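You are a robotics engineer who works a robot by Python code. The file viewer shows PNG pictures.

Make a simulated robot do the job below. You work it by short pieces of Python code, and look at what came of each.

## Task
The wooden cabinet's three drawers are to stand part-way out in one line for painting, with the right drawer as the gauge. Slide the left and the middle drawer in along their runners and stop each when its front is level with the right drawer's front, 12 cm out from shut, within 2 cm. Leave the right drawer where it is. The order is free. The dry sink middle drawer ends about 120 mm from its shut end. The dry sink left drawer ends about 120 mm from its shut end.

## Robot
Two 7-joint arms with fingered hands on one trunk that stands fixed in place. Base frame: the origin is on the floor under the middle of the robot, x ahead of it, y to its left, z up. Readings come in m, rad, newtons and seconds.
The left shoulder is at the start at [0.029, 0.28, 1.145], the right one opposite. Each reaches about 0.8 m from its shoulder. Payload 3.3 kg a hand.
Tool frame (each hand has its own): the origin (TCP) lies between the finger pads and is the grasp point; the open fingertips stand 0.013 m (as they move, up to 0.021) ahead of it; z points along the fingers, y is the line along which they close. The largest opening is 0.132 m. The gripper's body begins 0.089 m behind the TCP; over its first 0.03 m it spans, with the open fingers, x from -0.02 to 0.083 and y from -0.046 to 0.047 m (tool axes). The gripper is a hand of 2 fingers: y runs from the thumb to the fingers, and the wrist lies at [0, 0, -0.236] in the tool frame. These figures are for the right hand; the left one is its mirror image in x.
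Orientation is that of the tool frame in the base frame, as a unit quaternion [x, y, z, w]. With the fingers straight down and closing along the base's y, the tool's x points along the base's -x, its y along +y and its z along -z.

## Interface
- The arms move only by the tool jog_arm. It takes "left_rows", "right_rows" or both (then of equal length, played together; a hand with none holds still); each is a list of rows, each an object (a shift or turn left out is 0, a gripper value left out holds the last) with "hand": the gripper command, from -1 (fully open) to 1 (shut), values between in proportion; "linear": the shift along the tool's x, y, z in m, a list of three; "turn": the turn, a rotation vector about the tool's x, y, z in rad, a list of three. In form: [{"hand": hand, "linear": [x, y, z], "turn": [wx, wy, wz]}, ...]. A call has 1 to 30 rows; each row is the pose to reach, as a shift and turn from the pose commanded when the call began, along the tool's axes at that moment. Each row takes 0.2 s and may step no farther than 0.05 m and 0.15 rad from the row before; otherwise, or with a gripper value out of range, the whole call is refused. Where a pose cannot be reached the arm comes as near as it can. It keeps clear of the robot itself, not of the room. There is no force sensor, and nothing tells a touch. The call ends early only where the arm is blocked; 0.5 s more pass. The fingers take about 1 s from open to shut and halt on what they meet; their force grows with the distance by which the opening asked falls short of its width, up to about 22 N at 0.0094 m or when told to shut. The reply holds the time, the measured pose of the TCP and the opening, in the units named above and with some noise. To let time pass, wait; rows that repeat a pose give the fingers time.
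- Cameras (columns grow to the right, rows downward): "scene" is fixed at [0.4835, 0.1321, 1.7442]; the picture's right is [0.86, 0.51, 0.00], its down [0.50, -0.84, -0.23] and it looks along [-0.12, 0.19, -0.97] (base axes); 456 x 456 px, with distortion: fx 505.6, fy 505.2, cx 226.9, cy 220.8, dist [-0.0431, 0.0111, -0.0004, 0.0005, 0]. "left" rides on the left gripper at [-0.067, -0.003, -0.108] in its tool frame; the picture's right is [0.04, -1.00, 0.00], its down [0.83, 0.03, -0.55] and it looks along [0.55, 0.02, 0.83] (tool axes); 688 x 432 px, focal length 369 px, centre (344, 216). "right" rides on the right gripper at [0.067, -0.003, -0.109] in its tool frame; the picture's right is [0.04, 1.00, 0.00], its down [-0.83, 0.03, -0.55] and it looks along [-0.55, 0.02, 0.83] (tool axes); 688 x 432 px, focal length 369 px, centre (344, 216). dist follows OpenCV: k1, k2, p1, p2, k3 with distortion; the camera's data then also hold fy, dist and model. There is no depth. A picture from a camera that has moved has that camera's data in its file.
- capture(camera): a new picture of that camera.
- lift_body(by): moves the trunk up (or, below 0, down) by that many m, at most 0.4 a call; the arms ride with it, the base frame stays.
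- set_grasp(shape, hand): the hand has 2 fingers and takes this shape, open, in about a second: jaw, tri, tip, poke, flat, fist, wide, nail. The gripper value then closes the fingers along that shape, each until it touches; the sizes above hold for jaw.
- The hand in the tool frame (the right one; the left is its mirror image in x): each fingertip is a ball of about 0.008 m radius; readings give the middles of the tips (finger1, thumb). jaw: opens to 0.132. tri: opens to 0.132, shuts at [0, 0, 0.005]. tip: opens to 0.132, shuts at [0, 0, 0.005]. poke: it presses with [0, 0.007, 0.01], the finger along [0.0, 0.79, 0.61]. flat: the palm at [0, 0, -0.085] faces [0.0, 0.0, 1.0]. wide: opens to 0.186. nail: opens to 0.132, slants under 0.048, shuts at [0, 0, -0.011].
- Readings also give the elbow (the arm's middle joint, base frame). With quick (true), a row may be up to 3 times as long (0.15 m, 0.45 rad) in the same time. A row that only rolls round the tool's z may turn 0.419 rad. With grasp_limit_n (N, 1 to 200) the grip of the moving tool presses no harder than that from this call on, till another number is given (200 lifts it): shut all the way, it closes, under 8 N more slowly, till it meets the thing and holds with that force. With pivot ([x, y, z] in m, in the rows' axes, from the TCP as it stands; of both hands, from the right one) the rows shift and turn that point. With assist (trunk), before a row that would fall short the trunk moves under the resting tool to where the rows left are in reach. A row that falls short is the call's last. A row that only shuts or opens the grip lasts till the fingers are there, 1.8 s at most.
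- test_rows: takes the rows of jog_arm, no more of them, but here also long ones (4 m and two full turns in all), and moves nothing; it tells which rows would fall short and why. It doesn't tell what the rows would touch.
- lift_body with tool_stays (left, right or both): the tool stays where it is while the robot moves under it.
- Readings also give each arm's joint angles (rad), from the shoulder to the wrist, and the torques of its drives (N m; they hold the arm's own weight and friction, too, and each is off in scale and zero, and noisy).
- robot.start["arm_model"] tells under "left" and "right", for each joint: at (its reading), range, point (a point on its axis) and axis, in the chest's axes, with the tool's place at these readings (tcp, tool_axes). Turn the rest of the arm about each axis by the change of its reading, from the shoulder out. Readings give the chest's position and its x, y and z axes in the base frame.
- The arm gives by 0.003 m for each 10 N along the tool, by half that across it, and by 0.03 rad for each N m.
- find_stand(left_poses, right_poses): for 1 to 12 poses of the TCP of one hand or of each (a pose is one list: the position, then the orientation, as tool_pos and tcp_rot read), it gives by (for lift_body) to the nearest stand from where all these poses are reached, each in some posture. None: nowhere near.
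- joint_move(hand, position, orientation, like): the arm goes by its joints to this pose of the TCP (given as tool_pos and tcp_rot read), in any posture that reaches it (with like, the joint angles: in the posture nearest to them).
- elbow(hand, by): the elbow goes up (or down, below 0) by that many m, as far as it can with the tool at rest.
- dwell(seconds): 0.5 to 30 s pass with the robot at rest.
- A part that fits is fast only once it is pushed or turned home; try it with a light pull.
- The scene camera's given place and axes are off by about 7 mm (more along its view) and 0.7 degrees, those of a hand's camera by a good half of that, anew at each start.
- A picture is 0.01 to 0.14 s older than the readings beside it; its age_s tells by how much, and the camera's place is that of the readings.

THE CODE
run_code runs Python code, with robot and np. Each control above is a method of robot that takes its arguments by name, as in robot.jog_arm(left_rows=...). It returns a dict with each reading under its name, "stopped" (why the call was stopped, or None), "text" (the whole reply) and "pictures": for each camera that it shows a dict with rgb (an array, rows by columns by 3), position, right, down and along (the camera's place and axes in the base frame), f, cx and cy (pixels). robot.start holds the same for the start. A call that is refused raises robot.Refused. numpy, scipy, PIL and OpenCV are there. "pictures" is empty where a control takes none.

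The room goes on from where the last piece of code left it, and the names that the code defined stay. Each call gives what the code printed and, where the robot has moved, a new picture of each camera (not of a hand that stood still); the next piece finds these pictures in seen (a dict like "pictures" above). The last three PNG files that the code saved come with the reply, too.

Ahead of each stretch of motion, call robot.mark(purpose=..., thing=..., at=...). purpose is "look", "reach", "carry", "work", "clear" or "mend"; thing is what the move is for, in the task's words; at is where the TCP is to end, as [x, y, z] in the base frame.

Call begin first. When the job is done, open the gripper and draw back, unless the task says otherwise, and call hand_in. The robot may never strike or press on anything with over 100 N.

Request:
begin()

```text
The code runs in /workdir/runs/start0.
time_s: 0.0
left_tool_pos: [0.2969, 0.3532, 1.0132]
left_tcp_rot: [0.0, 1.0, -0.002, 0.0]
left_grip_width: 0.132
left_shape: jaw
left_fingertips: [[-0.0004, 0.0742, 0.0045], [0.0005, -0.075, 0.0055]]
left_joint angles: [-0.202, 2.442, 0.469, 2.217, -1.038, 0.686, -1.977]
left_joint torques: [6.8, 6.29, 3.74, -2.45, 0.03, -0.06, 0.0]
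left_elbow: [0.1076, 0.4612, 1.3636]
right_tool_pos: [0.2825, 0.0221, 0.9874]
right_tcp_rot: [0.0, 1.0, 0.0, 0.0]
right_grip_width: 0.1317
right_shape: jaw
right_fingertips: [[0.0003, 0.0741, 0.0059], [-0.0001, -0.0739, 0.0045]]
right_joint angles: [2.154, -0.223, -1.541, 1.583, -1.459, 0.525, 1.845]
right_joint torques: [12.98, 3.29, 5.02, -3.13, 0.03, 0.06, -0.05]
right_elbow: [0.264, -0.1888, 1.2903]
trunk travel left (down, up): [-0.427, 0.334]
chest position: [0.0107, 0.0002, 1.1482]
chest axes: [[0.9991, 0.0, -0.0426], [0.0, 1.0, -0.0009], [0.0426, 0.0009, 0.9991]]
at 0 s; pictures: scene, right, left
```

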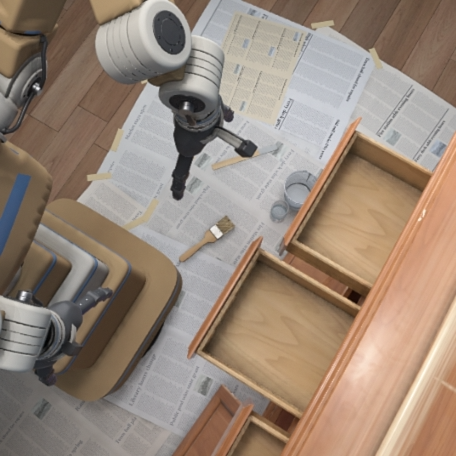

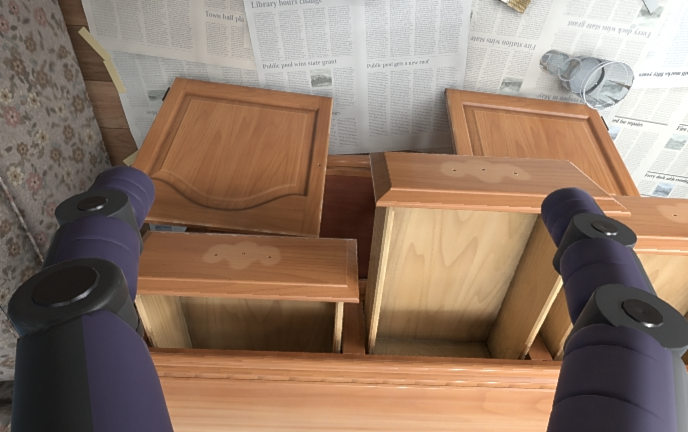

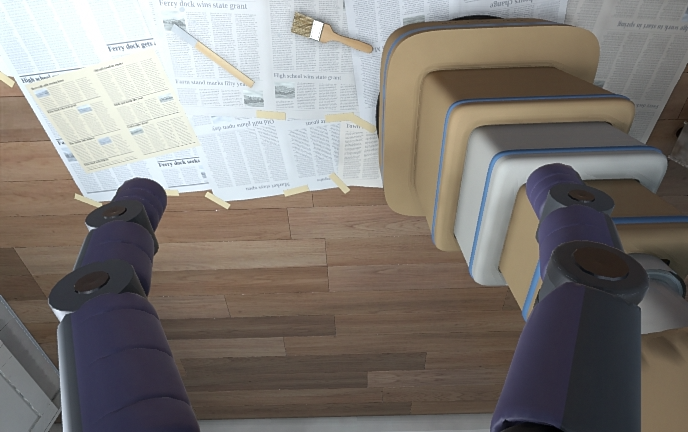

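```python
import numpy as np, cv2
from PIL import Image
s=robot.start
print(s.keys())
for k,v in s['pictures'].items():
    print(k,{a:(b if a!='rgb' else b.shape) for a,b in v.items()})
print(s['arm_model'])
P0=s['pictures']
for k in P0:
    im=Image.fromarray(P0[k]['rgb']); im.save(f'{k}_0.png')
    im.resize((im.width*(3 if k=='scene' else 2),im.height*(3 if k=='scene' else 2)),Image.LANCZOS).save(f'{k}_big.png')
```

```text
dict_keys(['stopped', 'text', 'time_s', 'left_tool_pos', 'left_tcp_rot', 'left_grip_width', 'left_shape', 'left_fingertips', 'left_joint angles', 'left_joint torques', 'left_elbow', 'right_tool_pos', 'right_tcp_rot', 'right_grip_width', 'right_shape', 'right_fingertips', 'right_joint angles', 'right_joint torques', 'right_elbow', 'trunk travel left (down, up)', 'chest position', 'chest axes', 'pictures', 'arm_model'])
scene {'position': array([0.4835, 0.1321, 1.7442]), 'right': array([0.8573, 0.5147, 0.    ]), 'down': array([ 0.5014, -0.8351, -0.2262]), 'along': array([-0.1164,  0.1939, -0.9741]), 'f': 505.6, 'cx': 226.9, 'cy': 220.8, 'fy': 505.2, 'dist': array([-0.0431,  0.0111, -0.0004,  0.0005,  0.    ]), 'model': 'radial', 'age_s': 0.107, 'rgb': (456, 456, 3)}
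right {'position': array([0.2158, 0.0189, 1.0971]), 'right': array([-4.100e-02,  9.992e-01, -2.000e-04]), 'down': array([0.8332, 0.0343, 0.5518]), 'along': array([ 0.5514,  0.0224, -0.8339]), 'f': 368.6, 'cx': 344.0, 'cy': 216.0, 'age_s': 0.051, 'rgb': (432, 688, 3)}
left {'position': array([0.3641, 0.3517, 1.1222]), 'right': array([-4.070e-02, -9.992e-01,  6.000e-04]), 'down': array([-0.8323,  0.0341,  0.5532]), 'along': array([-0.5528,  0.0219, -0.833 ]), 'f': 368.6, 'cx': 344.0, 'cy': 216.0, 'age_s': 0.027, 'rgb': (432, 688, 3)}
{'left': {'at': [-0.20159, 2.44137, 0.46984, 2.21709, -1.03847, 0.68574, -1.97693], 'range': [[-1.15192, 2.96706], [-0.40143, 2.56563], [-2.56563, 2.56563], [0.03491, 2.51327], [-1.46608, 1.46608], [-2.00713, 2.00713], [-3.00197, 3.00197]], 'point': [[0.0184, 0.2131, -0.0012], [0.0184, 0.2792, -0.0012], [0.0316, 0.3354, 0.0644], [0.089, 0.4568, 0.2203], [0.2375, 0.334, 0.1668], [0.281, 0.3517, 0.1139], [0.2834, 0.3518, 0.0589]], 'axis': [[0.0, -1.0, -0.0009], [0.98, 0.0002, -0.1988], [-0.152, -0.6437, -0.75], [0.3294, 0.6825, -0.6525], [-0.6825, -0.3054, -0.664], [-0.395, 0.9185, -0.0165], [-0.0437, -0.0009, 0.999]], 'slides': [False, False, False, False, False, False, False], 'tcp': [0.2914, 0.3519, -0.1223], 'tool_axes': [[-0.999, -0.0003, -0.0437], [-0.0004, 1.0, 0.0009], [0.0437, 0.0009, -0.999]]}, 'right': {'at': [2.15321, -0.2241, -1.54147, 1.58232, -1.45979, 0.52552, 1.84446], 'range': [[-1.15192, 2.96706], [-0.40143, 2.56563], [-2.56563, 2.56563], [0.03491, 2.51327], [-1.46608, 1.46608], [-2.00713, 2.00713], [-3.00197, 3.00197]], 'point': [[0.0184, -0.2152, -0.0016], [0.0184, -0.2813, -0.0017], [0.0894, -0.2619, 0.0453], [0.2496, -0.1891, 0.1522], [0.2308, 0.01, 0.1469], [0.2675, 0.0197, 0.0872], [0.2698, 0.0198, 0.0322]], 'axis': [[0.0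, -1.0, -0.0009], [0.5513, 0.0008, -0.8343], [0.8134, 0.2218, 0.5377], [-0.5456, -0.0293, 0.8375], [0.8111, 0.2329, 0.5366], [-0.27, 0.9628, -0.0098], [0.042, 0.0016, -0.9991]], 'slides': [False, False, False, False, False, False, False], 'tcp': [0.2774, 0.02, -0.149], 'tool_axes': [[-0.9991, 0.0001, -0.042], [0.0, 1.0, 0.0016], [0.042, 0.0016, -0.9991]]}}
at 0 s; pictures: right_big.png, left_0.png, left_big.png
```

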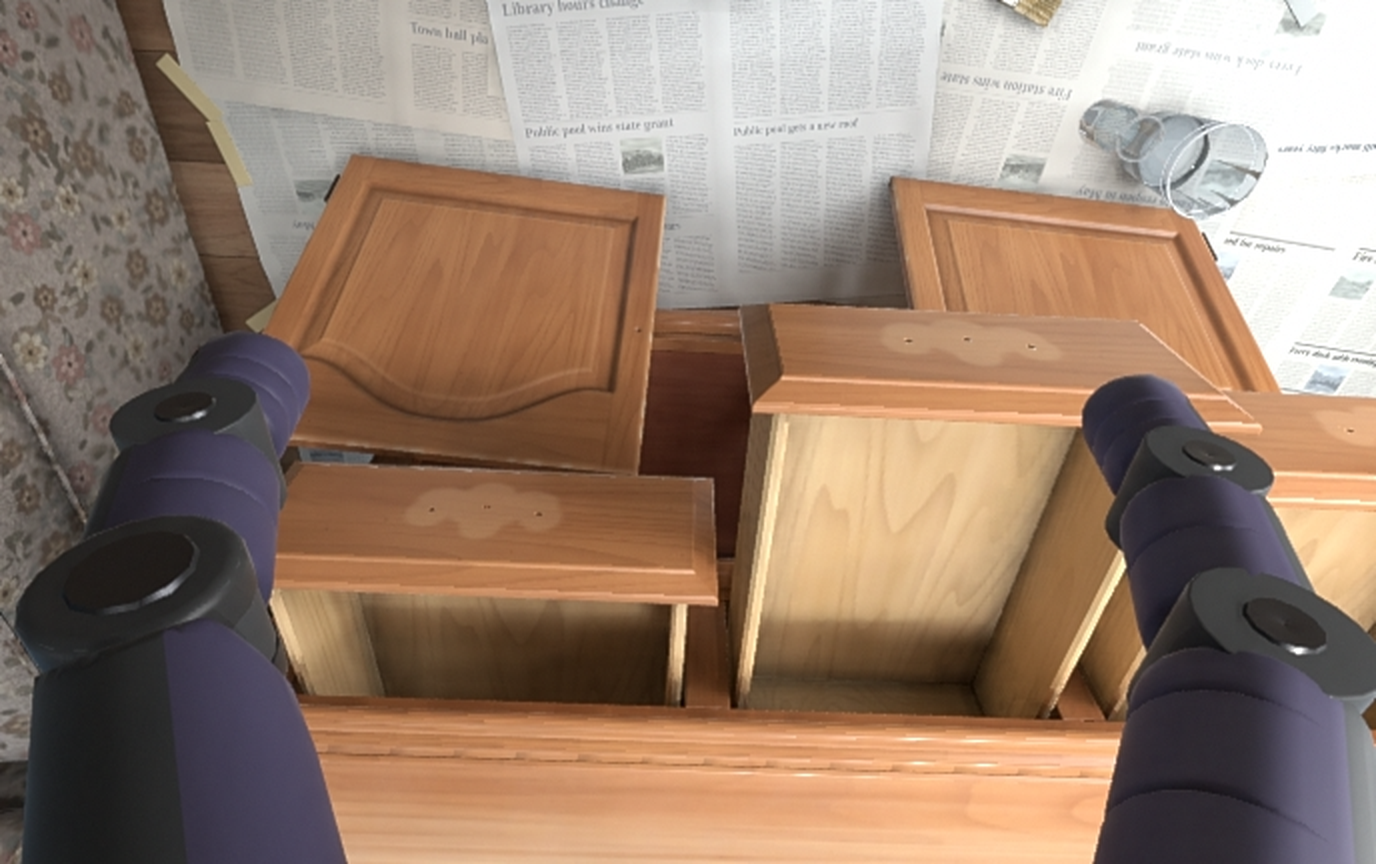

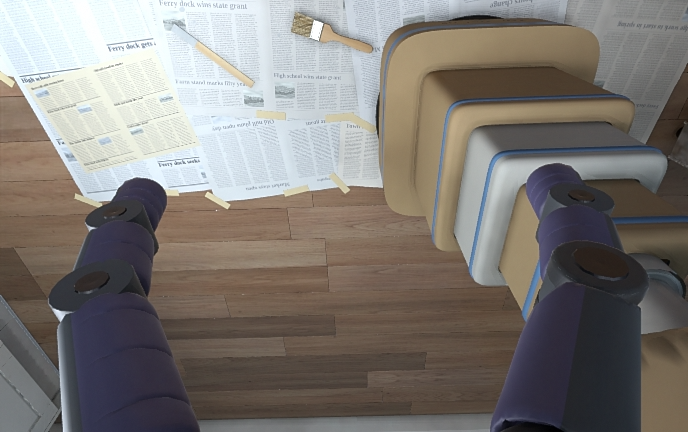

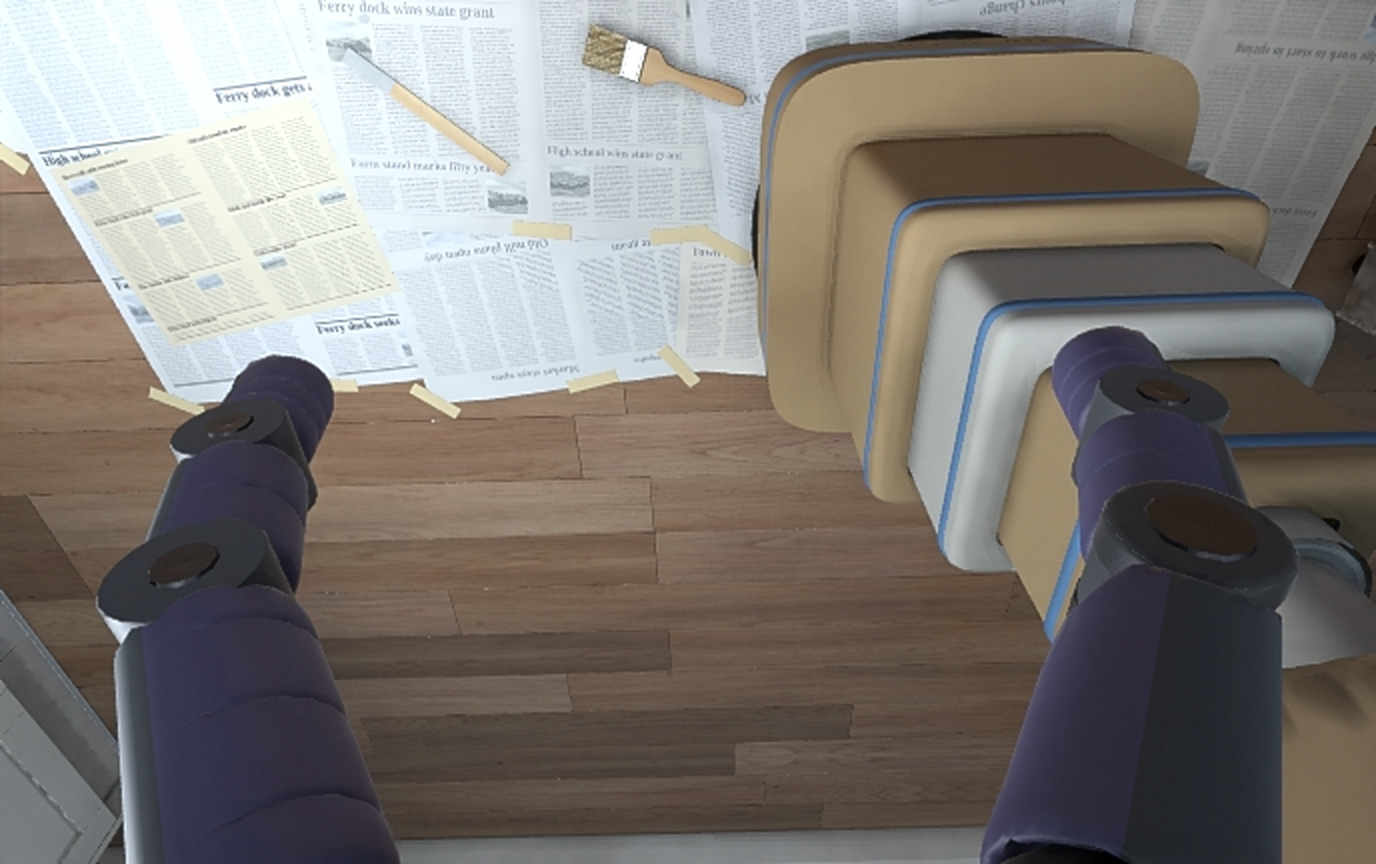

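View /workdir/runs/start0/scene_big.png

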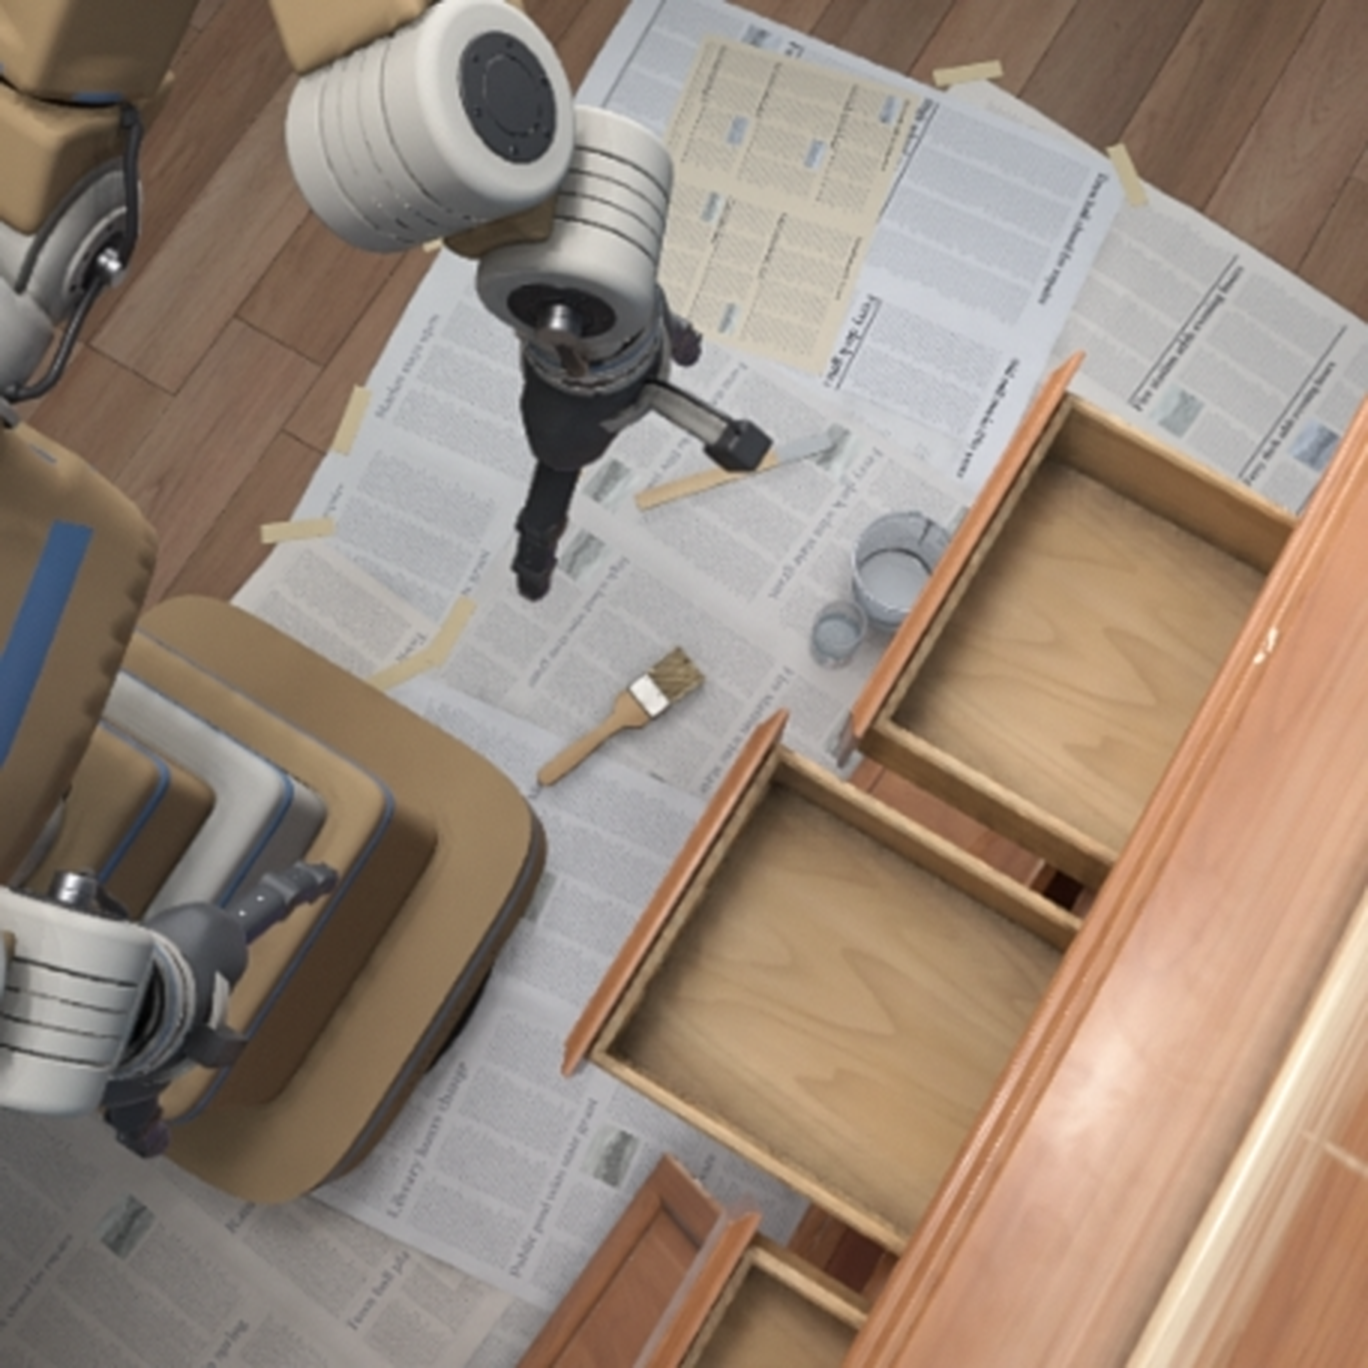

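```python
from PIL import ImageDraw
def crop(pic,cs,name,h=20,sc=10,marks=None):
    tiles=[]
    for (u,v) in cs:
        u0,v0=int(u-h),int(v-h)
        im=Image.fromarray(pic['rgb']).crop((u0,v0,u0+2*h,v0+2*h)).resize((2*h*sc,2*h*sc),Image.BICUBIC)
        d=ImageDraw.Draw(im)
        for a in range(u0,u0+2*h):
            if a%5==0:
                x=(a-u0+.5)*sc; d.line([(x,0),(x,8)],fill=(0,255,0)); d.text((x-8,10),str(a),fill=(0,255,0))
        for a in range(v0,v0+2*h):
            if a%5==0:
                y=(a-v0+.5)*sc; d.line([(0,y),(8,y)],fill=(0,255,0)); d.text((10,y-5),str(a),fill=(0,255,0))
        for a in range(u0,u0+2*h):
            for b in range(v0,v0+2*h):
                if a%5==0 and b%5==0:
                    x=(a-u0+.5)*sc;y=(b-v0+.5)*sc; d.ellipse([x-1,y-1,x+1,y+1],fill=(0,255,255))
        if marks is not None:
            for (a,b) in marks:
                x=(a-u0+.5)*sc;y=(b-v0+.5)*sc; d.ellipse([x-3,y-3,x+3,y+3],outline=(255,0,0))
        tiles.append(im)
    n=len(tiles); c=min(3,n); r=(n+c-1)//c
    out=Image.new('RGB',(c*2*h*sc,r*2*h*sc))
    for i,t in enumerate(tiles): out.paste(t,((i%c)*2*h*sc,(i//c)*2*h*sc))
    out.save(name)
crop(P0['scene'],[(190,355),(260,242),(285,246),(358,122),(248,408),(222,390)],'c1.png')
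crop(P0['right'],[(380,200),(622,208),(352,294),(378,160),(570,166),(352,245)],'c2.png')
```

```text
at 0 s; pictures: c1.png, c2.png
```

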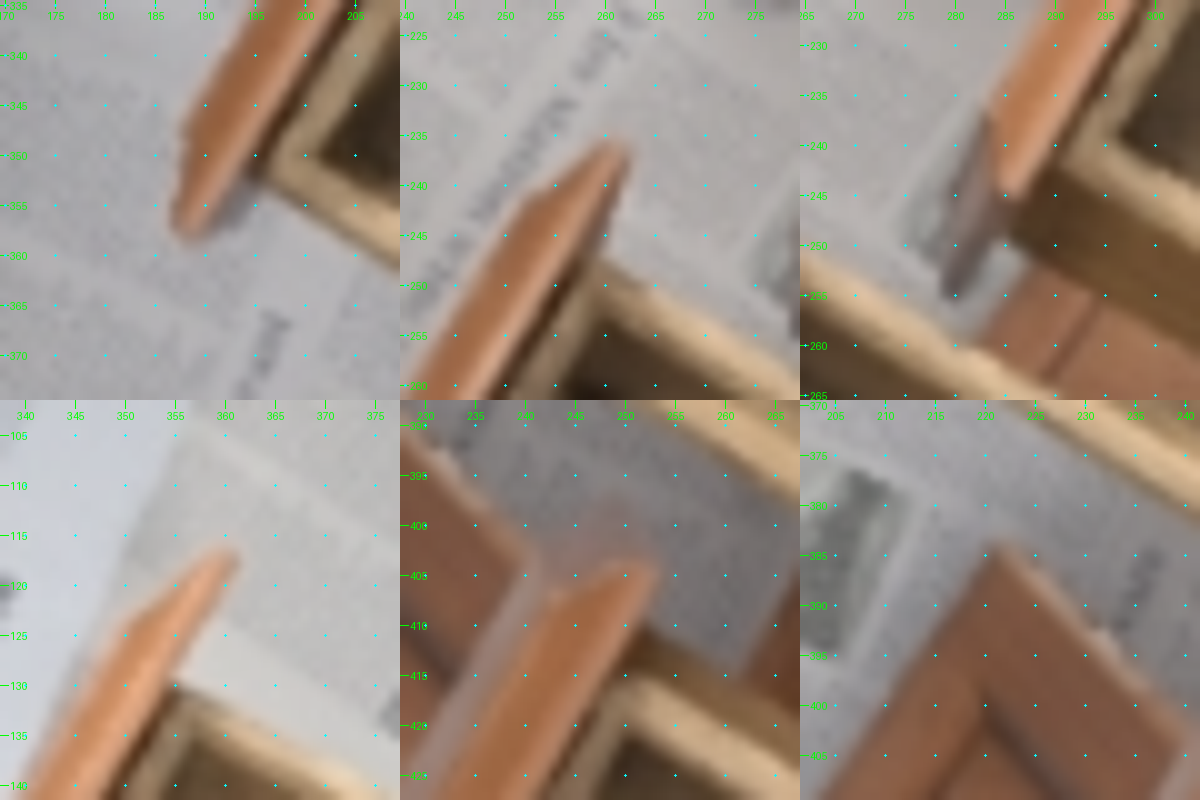

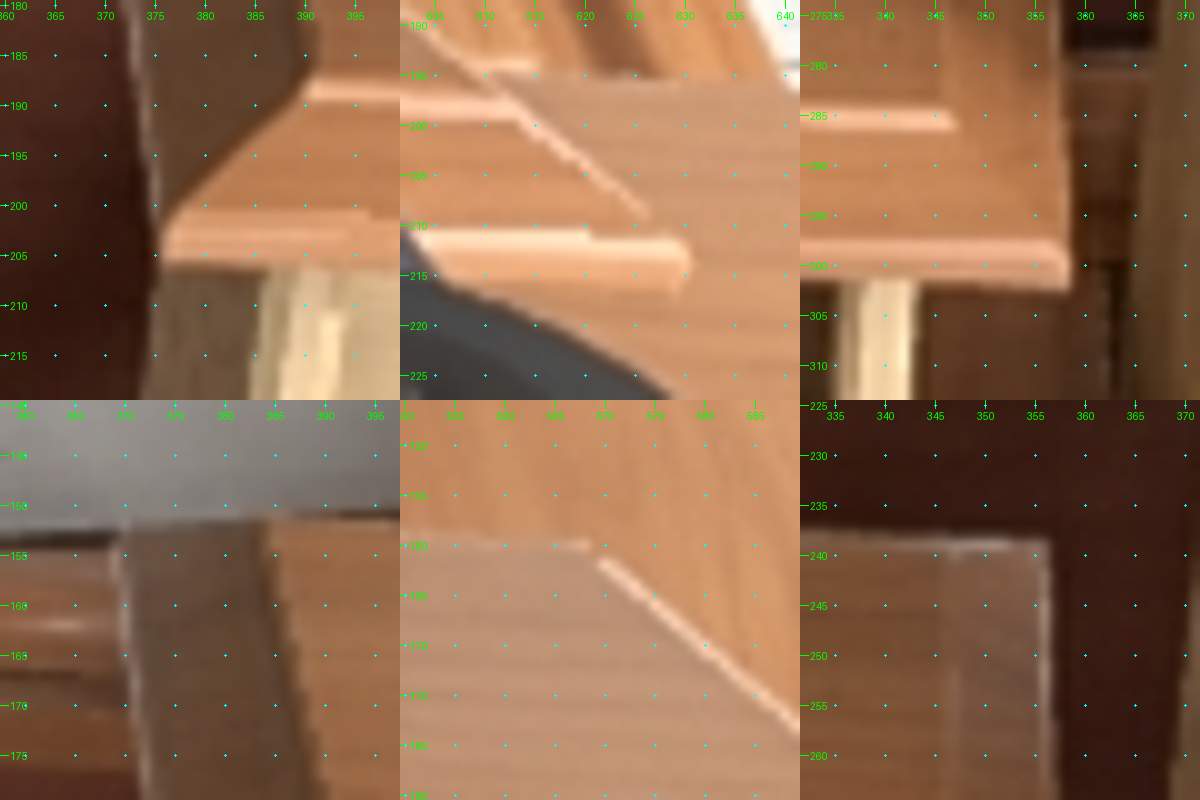

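```python
def ray(pic,u,v):
    fy=pic.get('fy',pic['f'])
    if 'dist' in pic:
        K=np.array([[pic['f'],0,pic['cx']],[0,fy,pic['cy']],[0,0,1.]])
        x,y=cv2.undistortPoints(np.array([[[u,v]]],float),K,np.array(pic['dist'],float))[0,0]
    else:
        x,y=(u-pic['cx'])/pic['f'],(v-pic['cy'])/fy
    d=x*pic['right']+y*pic['down']+pic['along']
    return np.array(pic['position']),d/np.linalg.norm(d)
def tri(*obs):
    A=np.zeros((3,3));b=np.zeros(3);rs=[ray(*o) for o in obs]
    for p,d in rs:
        M=np.eye(3)-np.outer(d,d);A+=M;b+=M@p
    X=np.linalg.solve(A,b)
    return X,[round(float(np.linalg.norm(np.cross(X-p,d))),4) for p,d in rs]
def onz(pic,u,v,z):
    p,d=ray(pic,u,v); return p+d*(z-p[2])/d[2]
def proj(pic,X):
    q=np.array(X)-pic['position']
    x,y=q@pic['right']/(q@pic['along']),q@pic['down']/(q@pic['along'])
    if 'dist' in pic:
        k1,k2,p1,p2,k3=pic['dist'];r2=x*x+y*y;g=1+k1*r2+k2*r2*r2+k3*r2**3
        x,y=x*g+2*p1*x*y+p2*(r2+2*x*x),y*g+p1*(r2+2*y*y)+2*p2*x*y
    return np.array([pic['cx']+pic['f']*x,pic['cy']+pic.get('fy',pic['f'])*y])
np.set_printoptions(precision=4,suppress=True)
S,R,L=P0['scene'],P0['right'],P0['left']
print('mid R back top',tri((S,189.3,358.8),(R,375.7,205.7)))
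print('mid L back top',tri((S,262.6,236.5),(R,630.3,216.5)))
print('right L back top',tri((S,253.5,404.3),(R,358.5,302.3)))
print('mid R raised',tri((S,187.5,347),(R,390,188.5)))
print('mid L raised',tri((S,252,241.5),(R,613.5,198.8)))
print('right L raised',tri((S,242.5,407),(R,347,285.5)))
print('door corner',tri((S,221.5,383.5),(R,332.5,97.5)))
print('brush',tri((S,226,216),(L,294,12)))
```

```text
mid R back top (array([0.441 , 0.0626, 0.7338]), [0.0023, 0.0023])
mid L back top (array([0.437 , 0.3442, 0.751 ]), [0.0078, 0.0078])
right L back top (array([0.5895, 0.0532, 0.7437]), [0.0007, 0.0007])
mid R raised (array([0.4253, 0.079 , 0.7199]), [0.0023, 0.0023])
mid L raised (array([0.423 , 0.3273, 0.7369]), [0.0079, 0.0079])
right L raised (array([0.5758, 0.0369, 0.7263]), [0.0009, 0.0009])
door corner (array([ 0.5463, -0.007 , -0.0737]), [0.0031, 0.0031])
brush (array([0.283 , 0.471 , 0.1181]), [0.0055, 0.0055])
at 0 s; pictures: none, as the robot has not moved
```

```python
def projN(pic,X):
    q=np.asarray(X)-pic['position']
    w=q@pic['along']; x=q@pic['right']/w; y=q@pic['down']/w
    if 'dist' in pic:
        k1,k2,p1,p2,k3=pic['dist'];r2=x*x+y*y;g=1+k1*r2+k2*r2*r2+k3*r2**3
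        x,y=x*g+2*p1*x*y+p2*(r2+2*x*x),y*g+p1*(r2+2*y*y)+2*p2*x*y
    u=pic['cx']+pic['f']*x; v=pic['cy']+pic.get('fy',pic['f'])*y
    u=np.where(w>0,u,-1e3)
    return np.stack([u,v],-1)
def rect(pic,z,x0,x1,y0,y1,res):
    xs=np.arange(x1,x0,-res);ys=np.arange(y1,y0,-res)
    X,Y=np.meshgrid(xs,ys,indexing='ij')
    uv=projN(pic,np.stack([X,Y,np.full_like(X,z)],-1)).astype(np.float32)
    return cv2.remap(pic['rgb'],uv[...,0],uv[...,1],cv2.INTER_CUBIC)
box=(-0.4,0.8,-0.5,1.4,0.002)
F={k:rect(P0[k],0.002,*box) for k in P0}
for k in F: Image.fromarray(F[k]).save(f'floor_{k}.png')
```

```text
at 0 s; pictures: floor_scene.png, floor_right.png, floor_left.png
```

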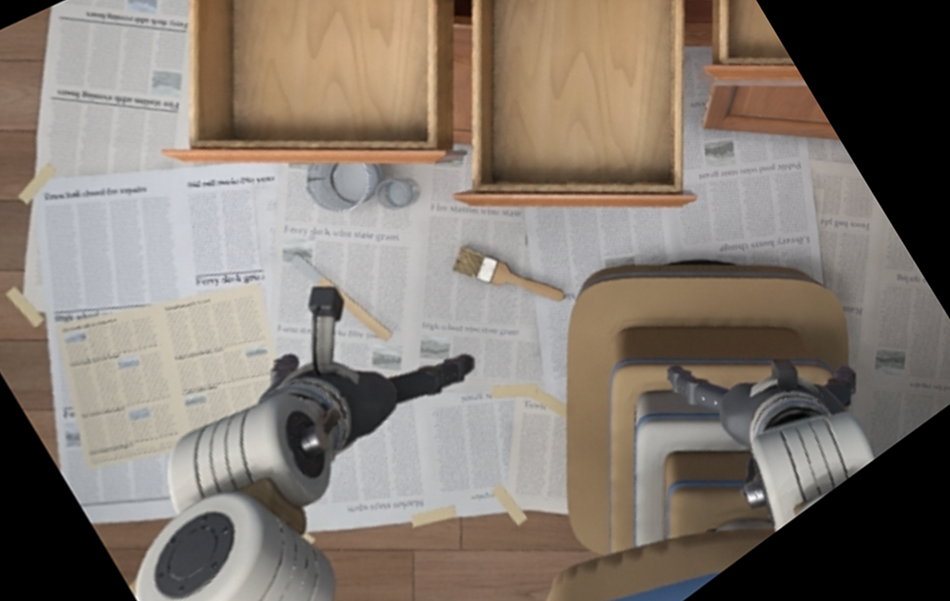

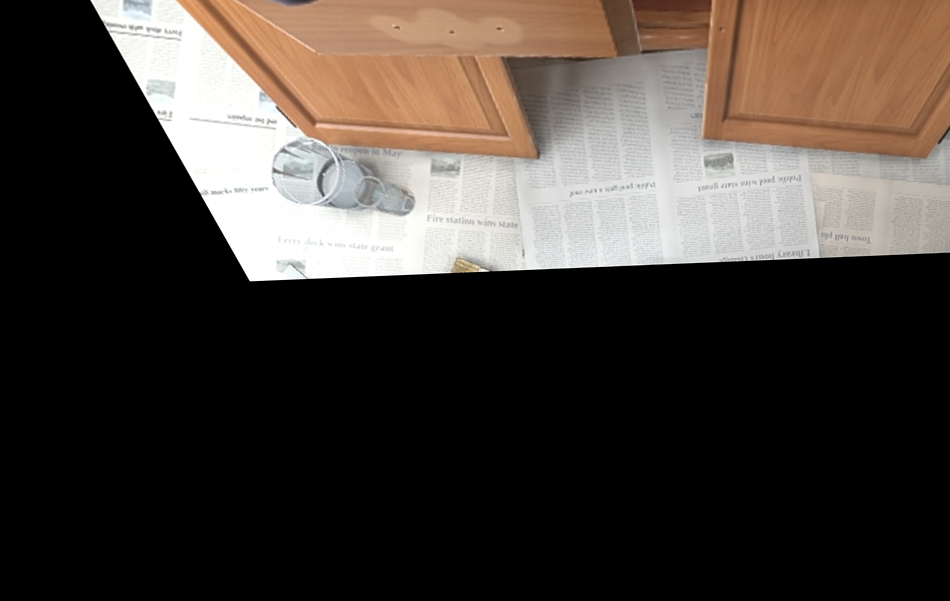

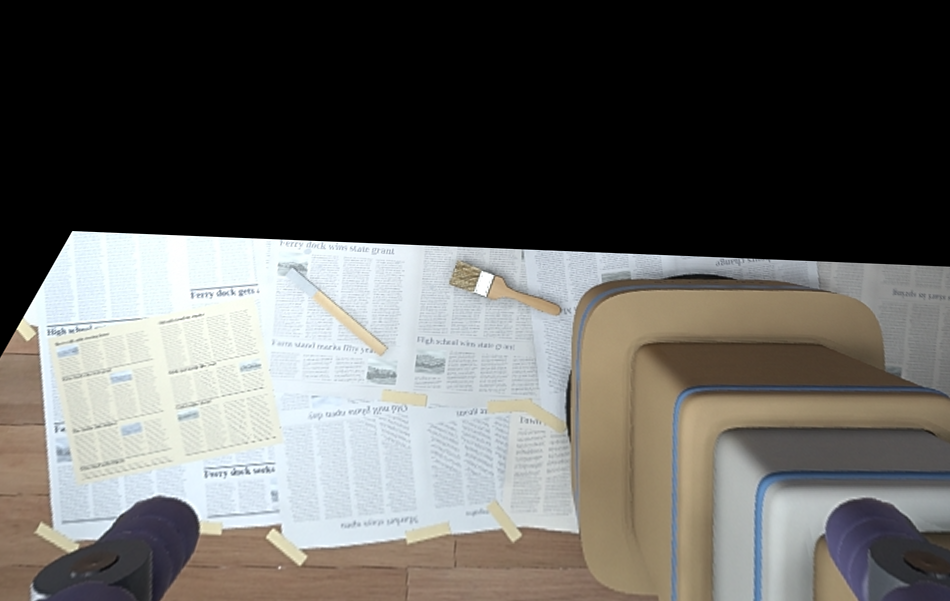

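```python
from scipy.optimize import least_squares
from scipy.spatial.transform import Rotation as Rot
def g(im):
    a=cv2.cvtColor(im,cv2.COLOR_RGB2GRAY).astype(np.float32)
    return cv2.GaussianBlur(a,(0,0),1.5)-cv2.GaussianBlur(a,(0,0),7)
G={k:g(F[k]) for k in F}
def f2w(c,r): return np.array([box[1]-r*box[4],box[3]-c*box[4],0.002])
def match(a,b,c,r,h=20,sr=26):
    T=G[a][r-h:r+h+1,c-h:c+h+1]; W=G[b][r-h-sr:r+h+sr+1,c-h-sr:c+h+sr+1]
    if W.shape!=(2*(h+sr)+1,)*2: return None
    M=cv2.matchTemplate(W,T,cv2.TM_CCOEFF_NORMED); _,m,_,(x,y)=cv2.minMaxLoc(M)
    if not(0<x<2*sr and 0<y<2*sr): return None
    dx=(M[y,x-1]-M[y,x+1])/(2*(M[y,x-1]-2*M[y,x]+M[y,x+1])); dy=(M[y-1,x]-M[y+1,x])/(2*(M[y-1,x]-2*M[y,x]+M[y+1,x]))
    return m,x+dx-sr,y+dy-sr
fl=[]
for b,pts in [('left',[(75,338),(128,363),(140,413),(258,353),(195,400),(225,280),(298,257),(386,358),(436,348),(434,516),(510,505),(520,392),(470,326),(400,505),(470,412),(75,440),(90,320)]),
              ('right',[(720,151),(765,168),(470,210),(340,234),(168,80),(140,103),(245,181),(850,228),(390,236),(500,212)])]:
    for c,r in pts:
        m=match('scene',b,c,r,h=17)
        print(b,c,r,None if m is None else np.round(m,2))
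        if m and m[0]>0.65: fl.append((b,proj(S,f2w(c,r)),proj(P0[b],f2w(c+m[1],r+m[2]))))
```

```text
left 75 338 [ 0.98 -7.84 13.88]
left 128 363 [ 0.97 -7.51 14.31]
left 140 413 [ 0.97 -8.31 14.85]
left 258 353 [ 0.67 -5.73 14.19]
left 195 400 [ 0.96 -7.48 14.81]
left 225 280 [ 0.96 -5.59 13.72]
left 298 257 [ 0.97 -4.72 13.76]
left 386 358 [ 0.65 -5.3  15.52]
left 436 348 [ 0.53 -3.71 15.42]
left 434 516 [ 0.99 -6.33 16.89]
left 510 505 [ 0.99 -5.06 16.85]
left 520 392 [ 0.89 -4.8  15.44]
left 470 326 [ 0.89 -4.35 14.47]
left 400 505 [ 0.97 -6.48 16.67]
left 470 412 [ 0.85 -5.29 14.96]
left 75 440 [ 0.98 -9.47 15.33]
left 90 320 [ 0.95 -7.58 13.82]
right 720 151 [ 0.99 -0.32 12.04]
right 765 168 [ 0.95  0.3  12.3 ]
right 470 210 [  0.45 -22.57  18.5 ]
right 340 234 [ 0.82 -5.82 10.83]
right 168 80 [  0.62  -2.08 -20.67]
right 140 103 None
right 245 181 [ 0.82 -6.38  9.75]
right 850 228 [ 0.23  0.69 13.48]
right 390 236 [ 0.72 -5.47 10.68]
right 500 212 [ 0.67 -4.37 21.11]
at 0 s; pictures: none, as the robot has not moved
```

```python
def tips(r,h):
    Rm=Rot.from_quat(r[h+'_tcp_rot']).as_matrix()
    return [np.array(r[h+'_tool_pos'])+Rm@np.array(t) for t in r[h+'_fingertips']]
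T=tips(s,'left')+tips(s,'right')
mk=[proj(S,t) for t in T]; print(mk)
crop(S,mk,'c1.png',marks=mk)
T=tips(s,'right'); mk=[proj(R,t) for t in T]; print(mk)
crop(R,mk,'c2.png',h=50,sc=5,marks=mk)
```

```text
[array([222.0613, 110.8257]), array([170.7919, 188.3763]), array([100.2042, 288.0978]), array([ 43.7703, 375.1038])]
[array([547.9064, 200.1003]), array([136.765 , 188.3643])]
at 0 s; pictures: c1.png, c2.png
```

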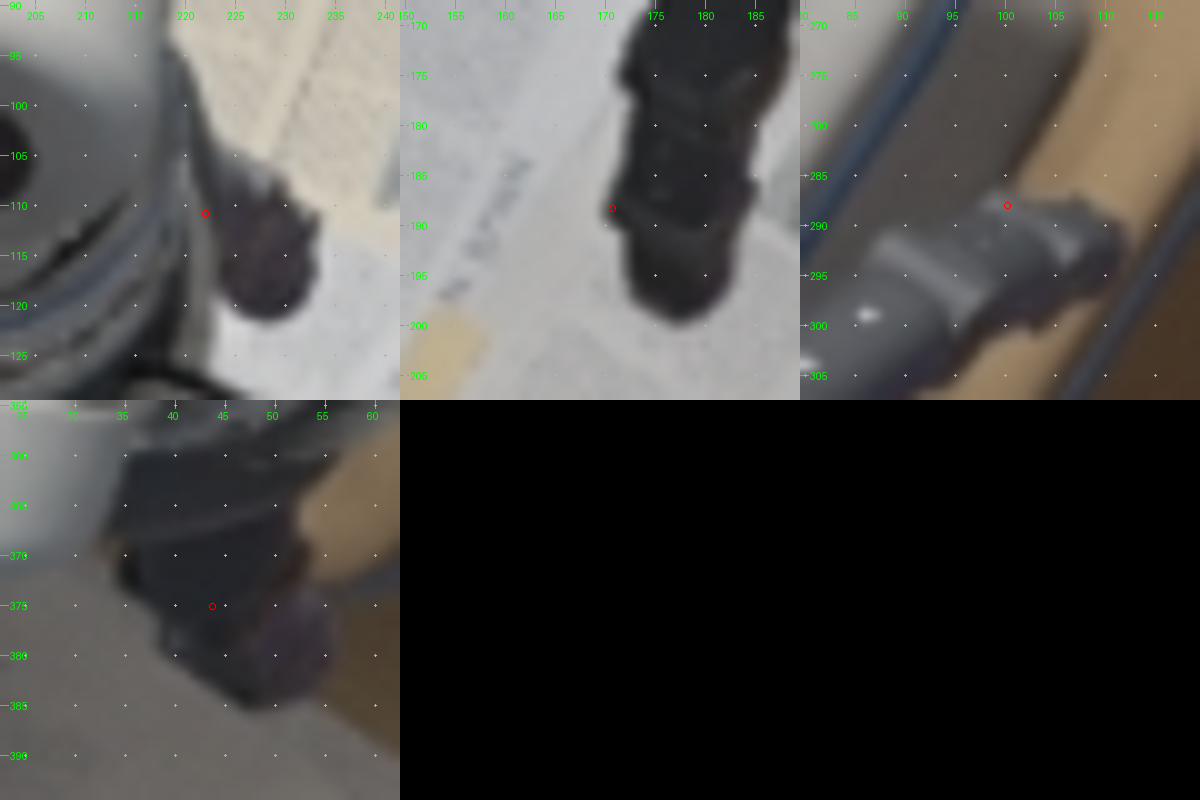

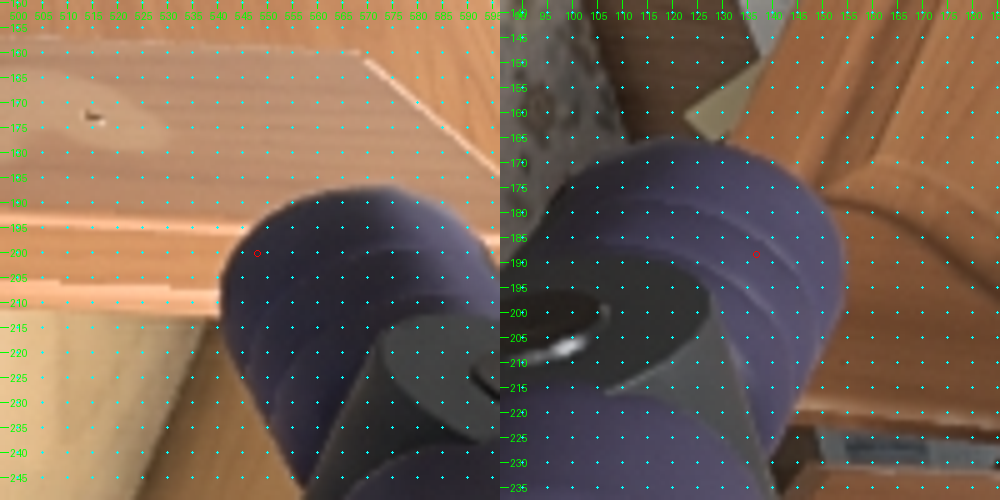

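```python
fl=[]
for b,pts in [('left',[(75,338),(128,363),(140,413),(195,400),(225,280),(298,257),(434,516),(510,505),(520,392),(470,326),(400,505),(470,412),(75,440),(90,320)]),
              ('right',[(720,151),(765,168),(340,234),(245,181),(390,236)])]:
    for c,r in pts:
        m=match('scene',b,c,r,h=17)
        fl.append((b,proj(S,f2w(c,r)),proj(P0[b],f2w(c+m[1],r+m[2]))))
def adj(pic,p):
    q=dict(pic); Rm=Rot.from_rotvec(p[3:6]).as_matrix()
    q['position']=np.array(pic['position'])+p[:3]
    for k in('right','down','along'): q[k]=Rm@np.array(pic[k])
    return q
TT=tips(s,'left')+tips(s,'right'); TU=[(228,116.5),(177,194.5),(107.5,293.5),(50,380)]
# drawer model in the cabinet frame (yaw about z): back top corners of fronts, top corners of raised fields
def cab(m,x,y,z):
    c,sn=np.cos(m[0]),np.sin(m[0]); y=y-0.2; x=x-0.5
    return np.array([0.5+c*x-sn*y,0.2+sn*x+c*y,z])
def pts(m):
    yaw,zt,xm,xl,xr,ymr,yml,ylr,yll,yrl,th,bv,zb=m
    return [
     (cab(m,xm,ymr,zt),(189.3,358.8),(375.7,205.7)),
     (cab(m,xm,yml,zt),(262.6,236.5),(630.3,216.5)),
     (cab(m,xr,yrl,zt),(253.5,404.3),(358.5,302.3)),
     (cab(m,xm-th,ymr+bv,zt-bv),(187.5,347),(390,188.5)),
     (cab(m,xm-th,yml-bv,zt-bv),(252,241.5),(613.5,198.8)),
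     (cab(m,xr-th,yrl-bv,zt-bv),(242.5,407),(347,285.5)),
     (cab(m,xl,ylr,zt),(286,245.8),None),
     (cab(m,xl,yll,zt),(361.5,117),None),
     (cab(m,xl-th,ylr+bv,zt-bv),(283,236.5),None),
     (cab(m,xl-th,yll-bv,zt-bv),(350.5,122.5),None),
     (cab(m,xl,ylr,zb),(280,255.5),None),
     (cab(m,xm-th,ymr+bv,zb+bv),None,(386,151.5)),
     (cab(m,xm-th,yml-bv,zb+bv),None,(569,160)),
     (cab(m,xr-0.005,yrl,zb),None,(356.3,238.3)),
    ]
def res(p):
    C={'scene':adj(S,p[:6]),'right':adj(R,p[6:12]),'left':adj(L,p[12:18])}
    r=list(p[:3]/np.array([.005,.005,.008]))+list(p[3:6]/.009)
    for o in(6,12): r+=list(p[o:o+3]/.003)+list(p[o+3:o+6]/.006)
    for b,us,ub in fl:
        X=onz(C[b],*ub,0.002); r+=list((proj(C['scene'],X)-us)/0.5)
    for X,u in zip(TT,TU): r+=list((proj(C['scene'],X)-u)/1.5)
    for X,us,ur in pts(p[18:]):
        if us: r+=list((proj(C['scene'],X)-us)/0.7)
        if ur: r+=list((proj(C['right'],X)-ur)/0.9)
    return np.array(r)
p0=np.r_[np.zeros(18),0,.74,.44,.49,.59,.06,.34,.36,.67,.05,.017,.015,.62]
o=least_squares(res,p0,loss='soft_l1'); p=o.x
sd=np.sqrt(np.diag(np.linalg.inv(o.jac.T@o.jac)))
print(p[:18].reshape(3,6)); 
for n,a,b in zip('yaw,zt,xm,xl,xr,ymr,yml,ylr,yll,yrl,th,bv,zb'.split(','),p[18:],sd[18:]): print(n,round(a,4),round(b,4))
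print(np.round(res(p),1))
Sc,Rc=adj(S,p[:6]),adj(R,p[6:12]); M=p[18:]
```

```text
[[-0.0041  0.002   0.0053 -0.0011  0.0102 -0.0021]
 [ 0.003   0.0006 -0.0082 -0.0029 -0.0003  0.0028]
 [ 0.0008 -0.0012  0.001  -0.0044 -0.0048  0.001 ]]
yaw -0.0057 0.0046
zt 0.7524 0.0042
xm 0.4276 0.0019
xl 0.4772 0.0021
xr 0.5754 0.0021
ymr 0.0618 0.0018
yml 0.3407 0.0023
ylr 0.3492 0.0022
yll 0.6745 0.0034
yrl 0.0535 0.0019
th 0.014 0.0007
bv 0.0157 0.0005
zb 0.6227 0.0048
[-0.8  0.4  0.7 -0.1  1.1 -0.2  1.   0.2 -2.7 -0.5 -0.1  0.5  0.3 -0.4
  0.3 -0.7 -0.8  0.2 -0.1  0.1 -0.2  0.1  0.1 -0.1  0.  -0.  -0.2  0.1
 -0.3  0.2  0.2 -0.3 -0.1  0.1  0.  -0.3 -0.   0.2  0.2 -0.2  0.6  0.
 -0.  -0.1 -0.1 -0.1 -0.2  0.1 -0.2  0.5  0.1 -0.1 -0.2  0.1  0.7 -0.2
 -0.3  0.2  0.  -0.2 -0.1  0.1  1.2  0.2 -0.6 -0.2  0.5  0.2 -0.1 -0.3
 -0.   0.6 -0.3  0.3  0.1  0.   0.3  0.6  0.8 -0.5  0.4 -0.9 -0.2 -0.8
 -0.1 -0.2  0.1 -0.1  0.1 -0.7 -0.2 -0.3  0.2  0.4 -0.   0.1  0.   0.5
 -3.3 -0.  -0.6  0.3  0.1  0.6]
at 0 s; pictures: none, as the robot has not moved
```

```python
def ori(a,yaw=0): return Rot.from_euler('z',yaw,degrees=True)*Rot.from_euler('y',-a,degrees=True)*Rot.from_quat([0,1,0,0])
def torows(p0,R0,way):
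    rows=[]
    for w in way:
        pp,RR=w[0],w[1]
        d={'linear':[float(x) for x in R0.inv().apply(np.array(pp)-p0)],'turn':[float(x) for x in (R0.inv()*RR).as_rotvec()]}
        if len(w)>2: d['hand']=float(w[2])
        rows.append(d)
    return rows
pL=np.array(s['left_tool_pos']);RL=Rot.from_quat(s['left_tcp_rot'])
for a,yw in [(45,0),(55,0),(50,-15),(40,0)]:
    O=ori(a,yw);O2=ori(a,0)
    way=[((0.345,0.22,0.78),O),((0.38,0.2,0.69),O),((0.55,0.2,0.69),O),((0.43,0.23,0.69),O),((0.43,0.51,0.69),O2),((0.55,0.51,0.69),O2),((0.42,0.48,0.78),O2)]
    t=robot.test_rows(left_rows=torows(pL,RL,way)); print(a,yw,t['text'])
Z=rect(Sc,M[1],0.3,0.9,-0.15,0.8,0.0008)
im=Image.fromarray(Z);d=ImageDraw.Draw(im)
for x in (M[4],M[4]+0.12):
    a,b=cab(M,x,-0.15,0),cab(M,x,0.8,0)
    d.line([((0.8-a[1])/.0008,(0.9-a[0])/.0008),((0.8-b[1])/.0008,(0.9-b[0])/.0008)],fill=(0,255,0))
im.save('top.png')
```

```text
45 0 left hand would fall short: row 1, 2, 3, 4, 5, 6, 7 (row 1: joint 2, 4 at its end (1 is at the shoulder); short by 0.189 m and 0.541 rad; another posture of the arm reaches the last pose; with assist the robot looks for a place from which the rows are in reach)
left fingertips at the last pose, as now bent (base frame): [[0.423, 0.555, 0.777], [0.423, 0.406, 0.777]]
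55 0 left hand would fall short: row 1, 2, 3, 4, 5, 6, 7 (row 1: joint 2, 4 at its end (1 is at the shoulder); short by 0.203 m and 0.716 rad; another posture of the arm reaches the last pose; with assist the robot looks for a place from which the rows are in reach)
left fingertips at the last pose, as now bent (base frame): [[0.424, 0.555, 0.778], [0.424, 0.406, 0.777]]
50 -15 left hand would fall short: row 1, 2, 3, 4, 5, 6, 7 (row 1: joint 2, 4 at its end (1 is at the shoulder); short by 0.196 m and 0.646 rad; another posture of the arm reaches the last pose; with assist the robot looks for a place from which the rows are in reach)
left fingertips at the last pose, as now bent (base frame): [[0.424, 0.555, 0.777], [0.424, 0.406, 0.777]]
40 0 left hand would fall short: row 1, 2, 3, 4, 5, 6, 7 (row 1: joint 2, 4 at its end (1 is at the shoulder); short by 0.181 m and 0.454 rad; another posture of the arm reaches the last pose; with assist the robot looks for a place from which the rows are in reach)
left fingertips at the last pose, as now bent (base frame): [[0.423, 0.555, 0.777], [0.423, 0.406, 0.776]]
at 0 s; pictures: scene, top.png
```

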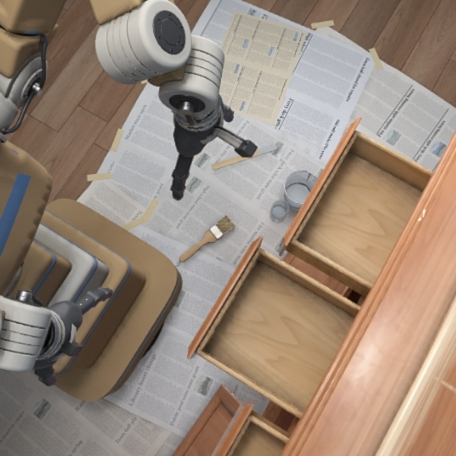

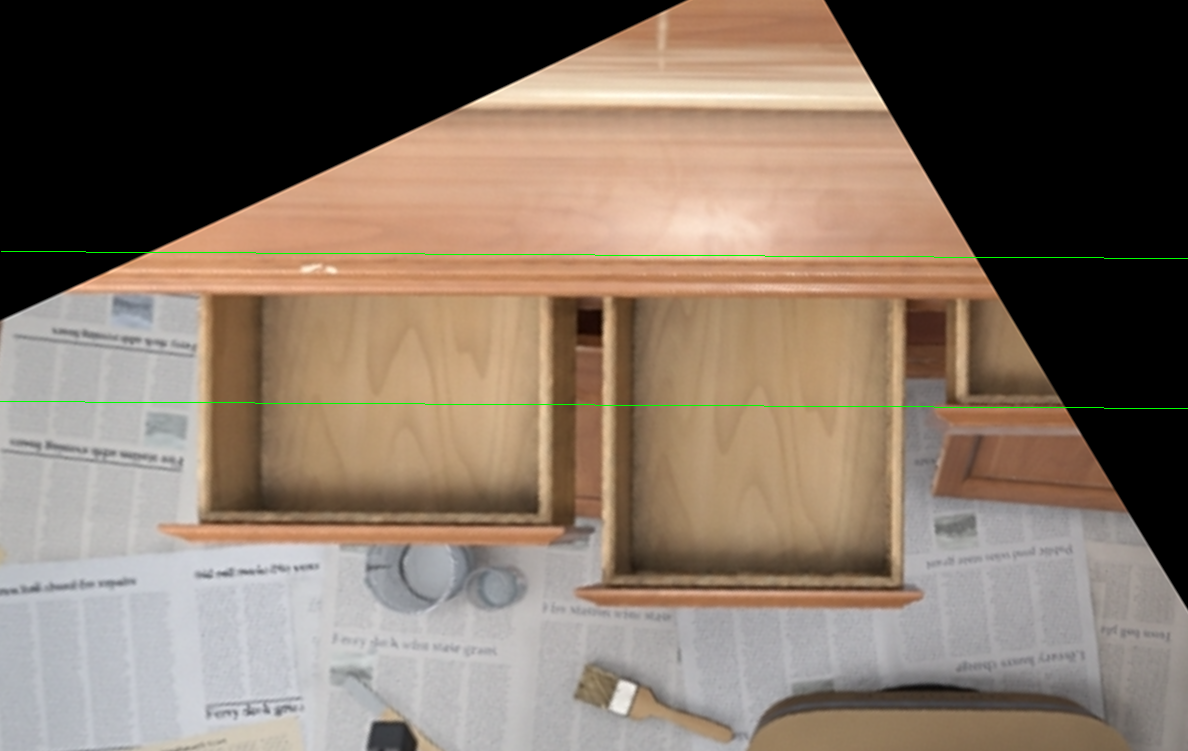

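```python
AM=s['arm_model']
def fk(h,q,chest=None):
    m=AM[h]; Rm=np.eye(3); t=np.zeros(3); P=[]
    for i in range(7):
        a=np.array(m['axis'][i]);a=a/np.linalg.norm(a);c=np.array(m['point'][i])
        P.append(Rm@c+t)
        Ri=Rot.from_rotvec(a*(q[i]-m['at'][i])).as_matrix()
        t=Rm@(c-Ri@c)+t; Rm=Rm@Ri
    tcp=Rm@np.array(m['tcp'])+t; Rt=Rm@np.array(m['tool_axes']).T
    cp,ca=chest if chest else (np.array(s['chest position']),np.array(s['chest axes']).T)
    return ca@tcp+cp,ca@Rt,np.array([ca@x+cp for x in P])
for h in('left','right'):
    a,b,c=fk(h,s[h+'_joint angles']); print(a,b,c)
def ik(h,pos,O,q0,w=0.02,chest=None):
    rg=np.array(AM[h]['range'])
    def f(q):
        a,b,_=fk(h,q,chest)
        return np.r_[(a-pos)*10,(Rot.from_matrix(b)*O.inv()).as_rotvec()*2,w*(q-q0)]
    o=least_squares(f,np.clip(q0,rg[:,0]+.031,rg[:,1]-.031),bounds=(rg[:,0]+.03,rg[:,1]-.03))
    return o.x,np.linalg.norm(o.fun[:3])/10,np.linalg.norm(o.fun[3:6])/2
rng=np.random.default_rng(0)
for h,pos in(('left',(0.38,0.2,0.69)),('left',(0.43,0.51,0.69)),('right',(0.38,0.19,0.69)),('right',(0.55,0.19,0.69))):
    print(h,pos); rg=np.array(AM[h]['range']);seenq=[]
    for k in range(14):
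        q,e,er=ik(h,np.array(pos),ori(45),rng.uniform(rg[:,0],rg[:,1]) if k else np.array(s[h+'_joint angles']),w=0.005)
        if e<.002 and er<.01: print('  ',k,np.round(q,2),np.round(fk(h,q)[2][3],2))
```

```text
[0.2965 0.3521 1.0131] [[-1.     -0.0005  0.0001]
 [-0.0005  1.      0.0003]
 [-0.0001  0.0003 -1.    ]] [[0.029  0.2133 1.146 ]
 [0.029  0.2794 1.146 ]
 [0.0451 0.3356 1.2109]
 [0.1091 0.4571 1.3642]
 [0.2552 0.3343 1.3043]
 [0.2964 0.352  1.2495]
 [0.2964 0.3521 1.1945]]
[0.2818 0.0202 0.9879] [[-1.      0.0003  0.0004]
 [ 0.0003  1.      0.0021]
 [-0.0004  0.0021 -1.    ]] [[ 0.029  -0.215   1.146 ]
 [ 0.029  -0.2811  1.146 ]
 [ 0.1019 -0.2618  1.19  ]
 [ 0.2665 -0.1891  1.2901]
 [ 0.2475  0.01    1.2855]
 [ 0.2817  0.0198  1.2243]
 [ 0.2817  0.0199  1.1692]]
left (0.38, 0.2, 0.69)
   4 [-0.27  0.05 -0.47  1.98  0.61 -0.83  1.36] [-0.04  0.28  0.86]
   6 [ 1.34  0.31 -2.38  1.97 -0.7  -1.35 -1.69] [0.3  0.35 1.05]
   7 [ 1.32  0.38 -2.39  1.99 -0.42 -1.36 -1.99] [0.29 0.37 1.05]
   8 [ 1.33  0.34 -2.38  1.98 -0.6  -1.35 -1.79] [0.29 0.36 1.05]
   9 [ 1.29  0.44 -2.42  2.   -0.05 -1.37 -2.35] [0.28 0.39 1.04]
   11 [ 1.37  0.17 -2.45  1.95 -0.99 -1.3  -1.28] [0.31 0.31 1.06]
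   13 [-0.29 -0.02 -0.41  1.98  0.56 -0.82  1.31] [-0.04  0.26  0.86]
left (0.43, 0.51, 0.69)
   0 [ 1.29  1.22 -2.4   1.55  0.34 -0.3  -2.97] [0.13 0.55 1.09]
   3 [ 1.45  0.42  2.54  1.45  1.01 -0.78 -2.07] [0.28 0.41 1.08]
   4 [ 0.78 -0.17  1.73  1.55 -0.4  -1.37  0.23] [0.22 0.26 0.93]
   5 [ 1.29  1.22 -2.4   1.55  0.34 -0.3  -2.97] [0.13 0.55 1.09]
   6 [ 0.26  1.26 -0.98  1.56 -0.   -0.25  2.97] [0.07 0.55 1.04]
   10 [ 1.07 -0.03  1.85  1.48  0.87 -1.28 -1.14] [0.28 0.3  0.99]
   11 [ 0.34  0.03  1.25  1.44 -1.08 -1.03  1.37] [0.12 0.31 0.87]
   12 [ 0.26  1.26 -0.98  1.56 -0.   -0.25  2.97] [0.07 0.55 1.04]
   13 [ 1.45  0.42  2.54  1.45  1.01 -0.78 -2.07] [0.28 0.41 1.08]
right (0.38, 0.19, 0.69)
right (0.55, 0.19, 0.69)
at 0 s; pictures: none, as the robot has not moved
```

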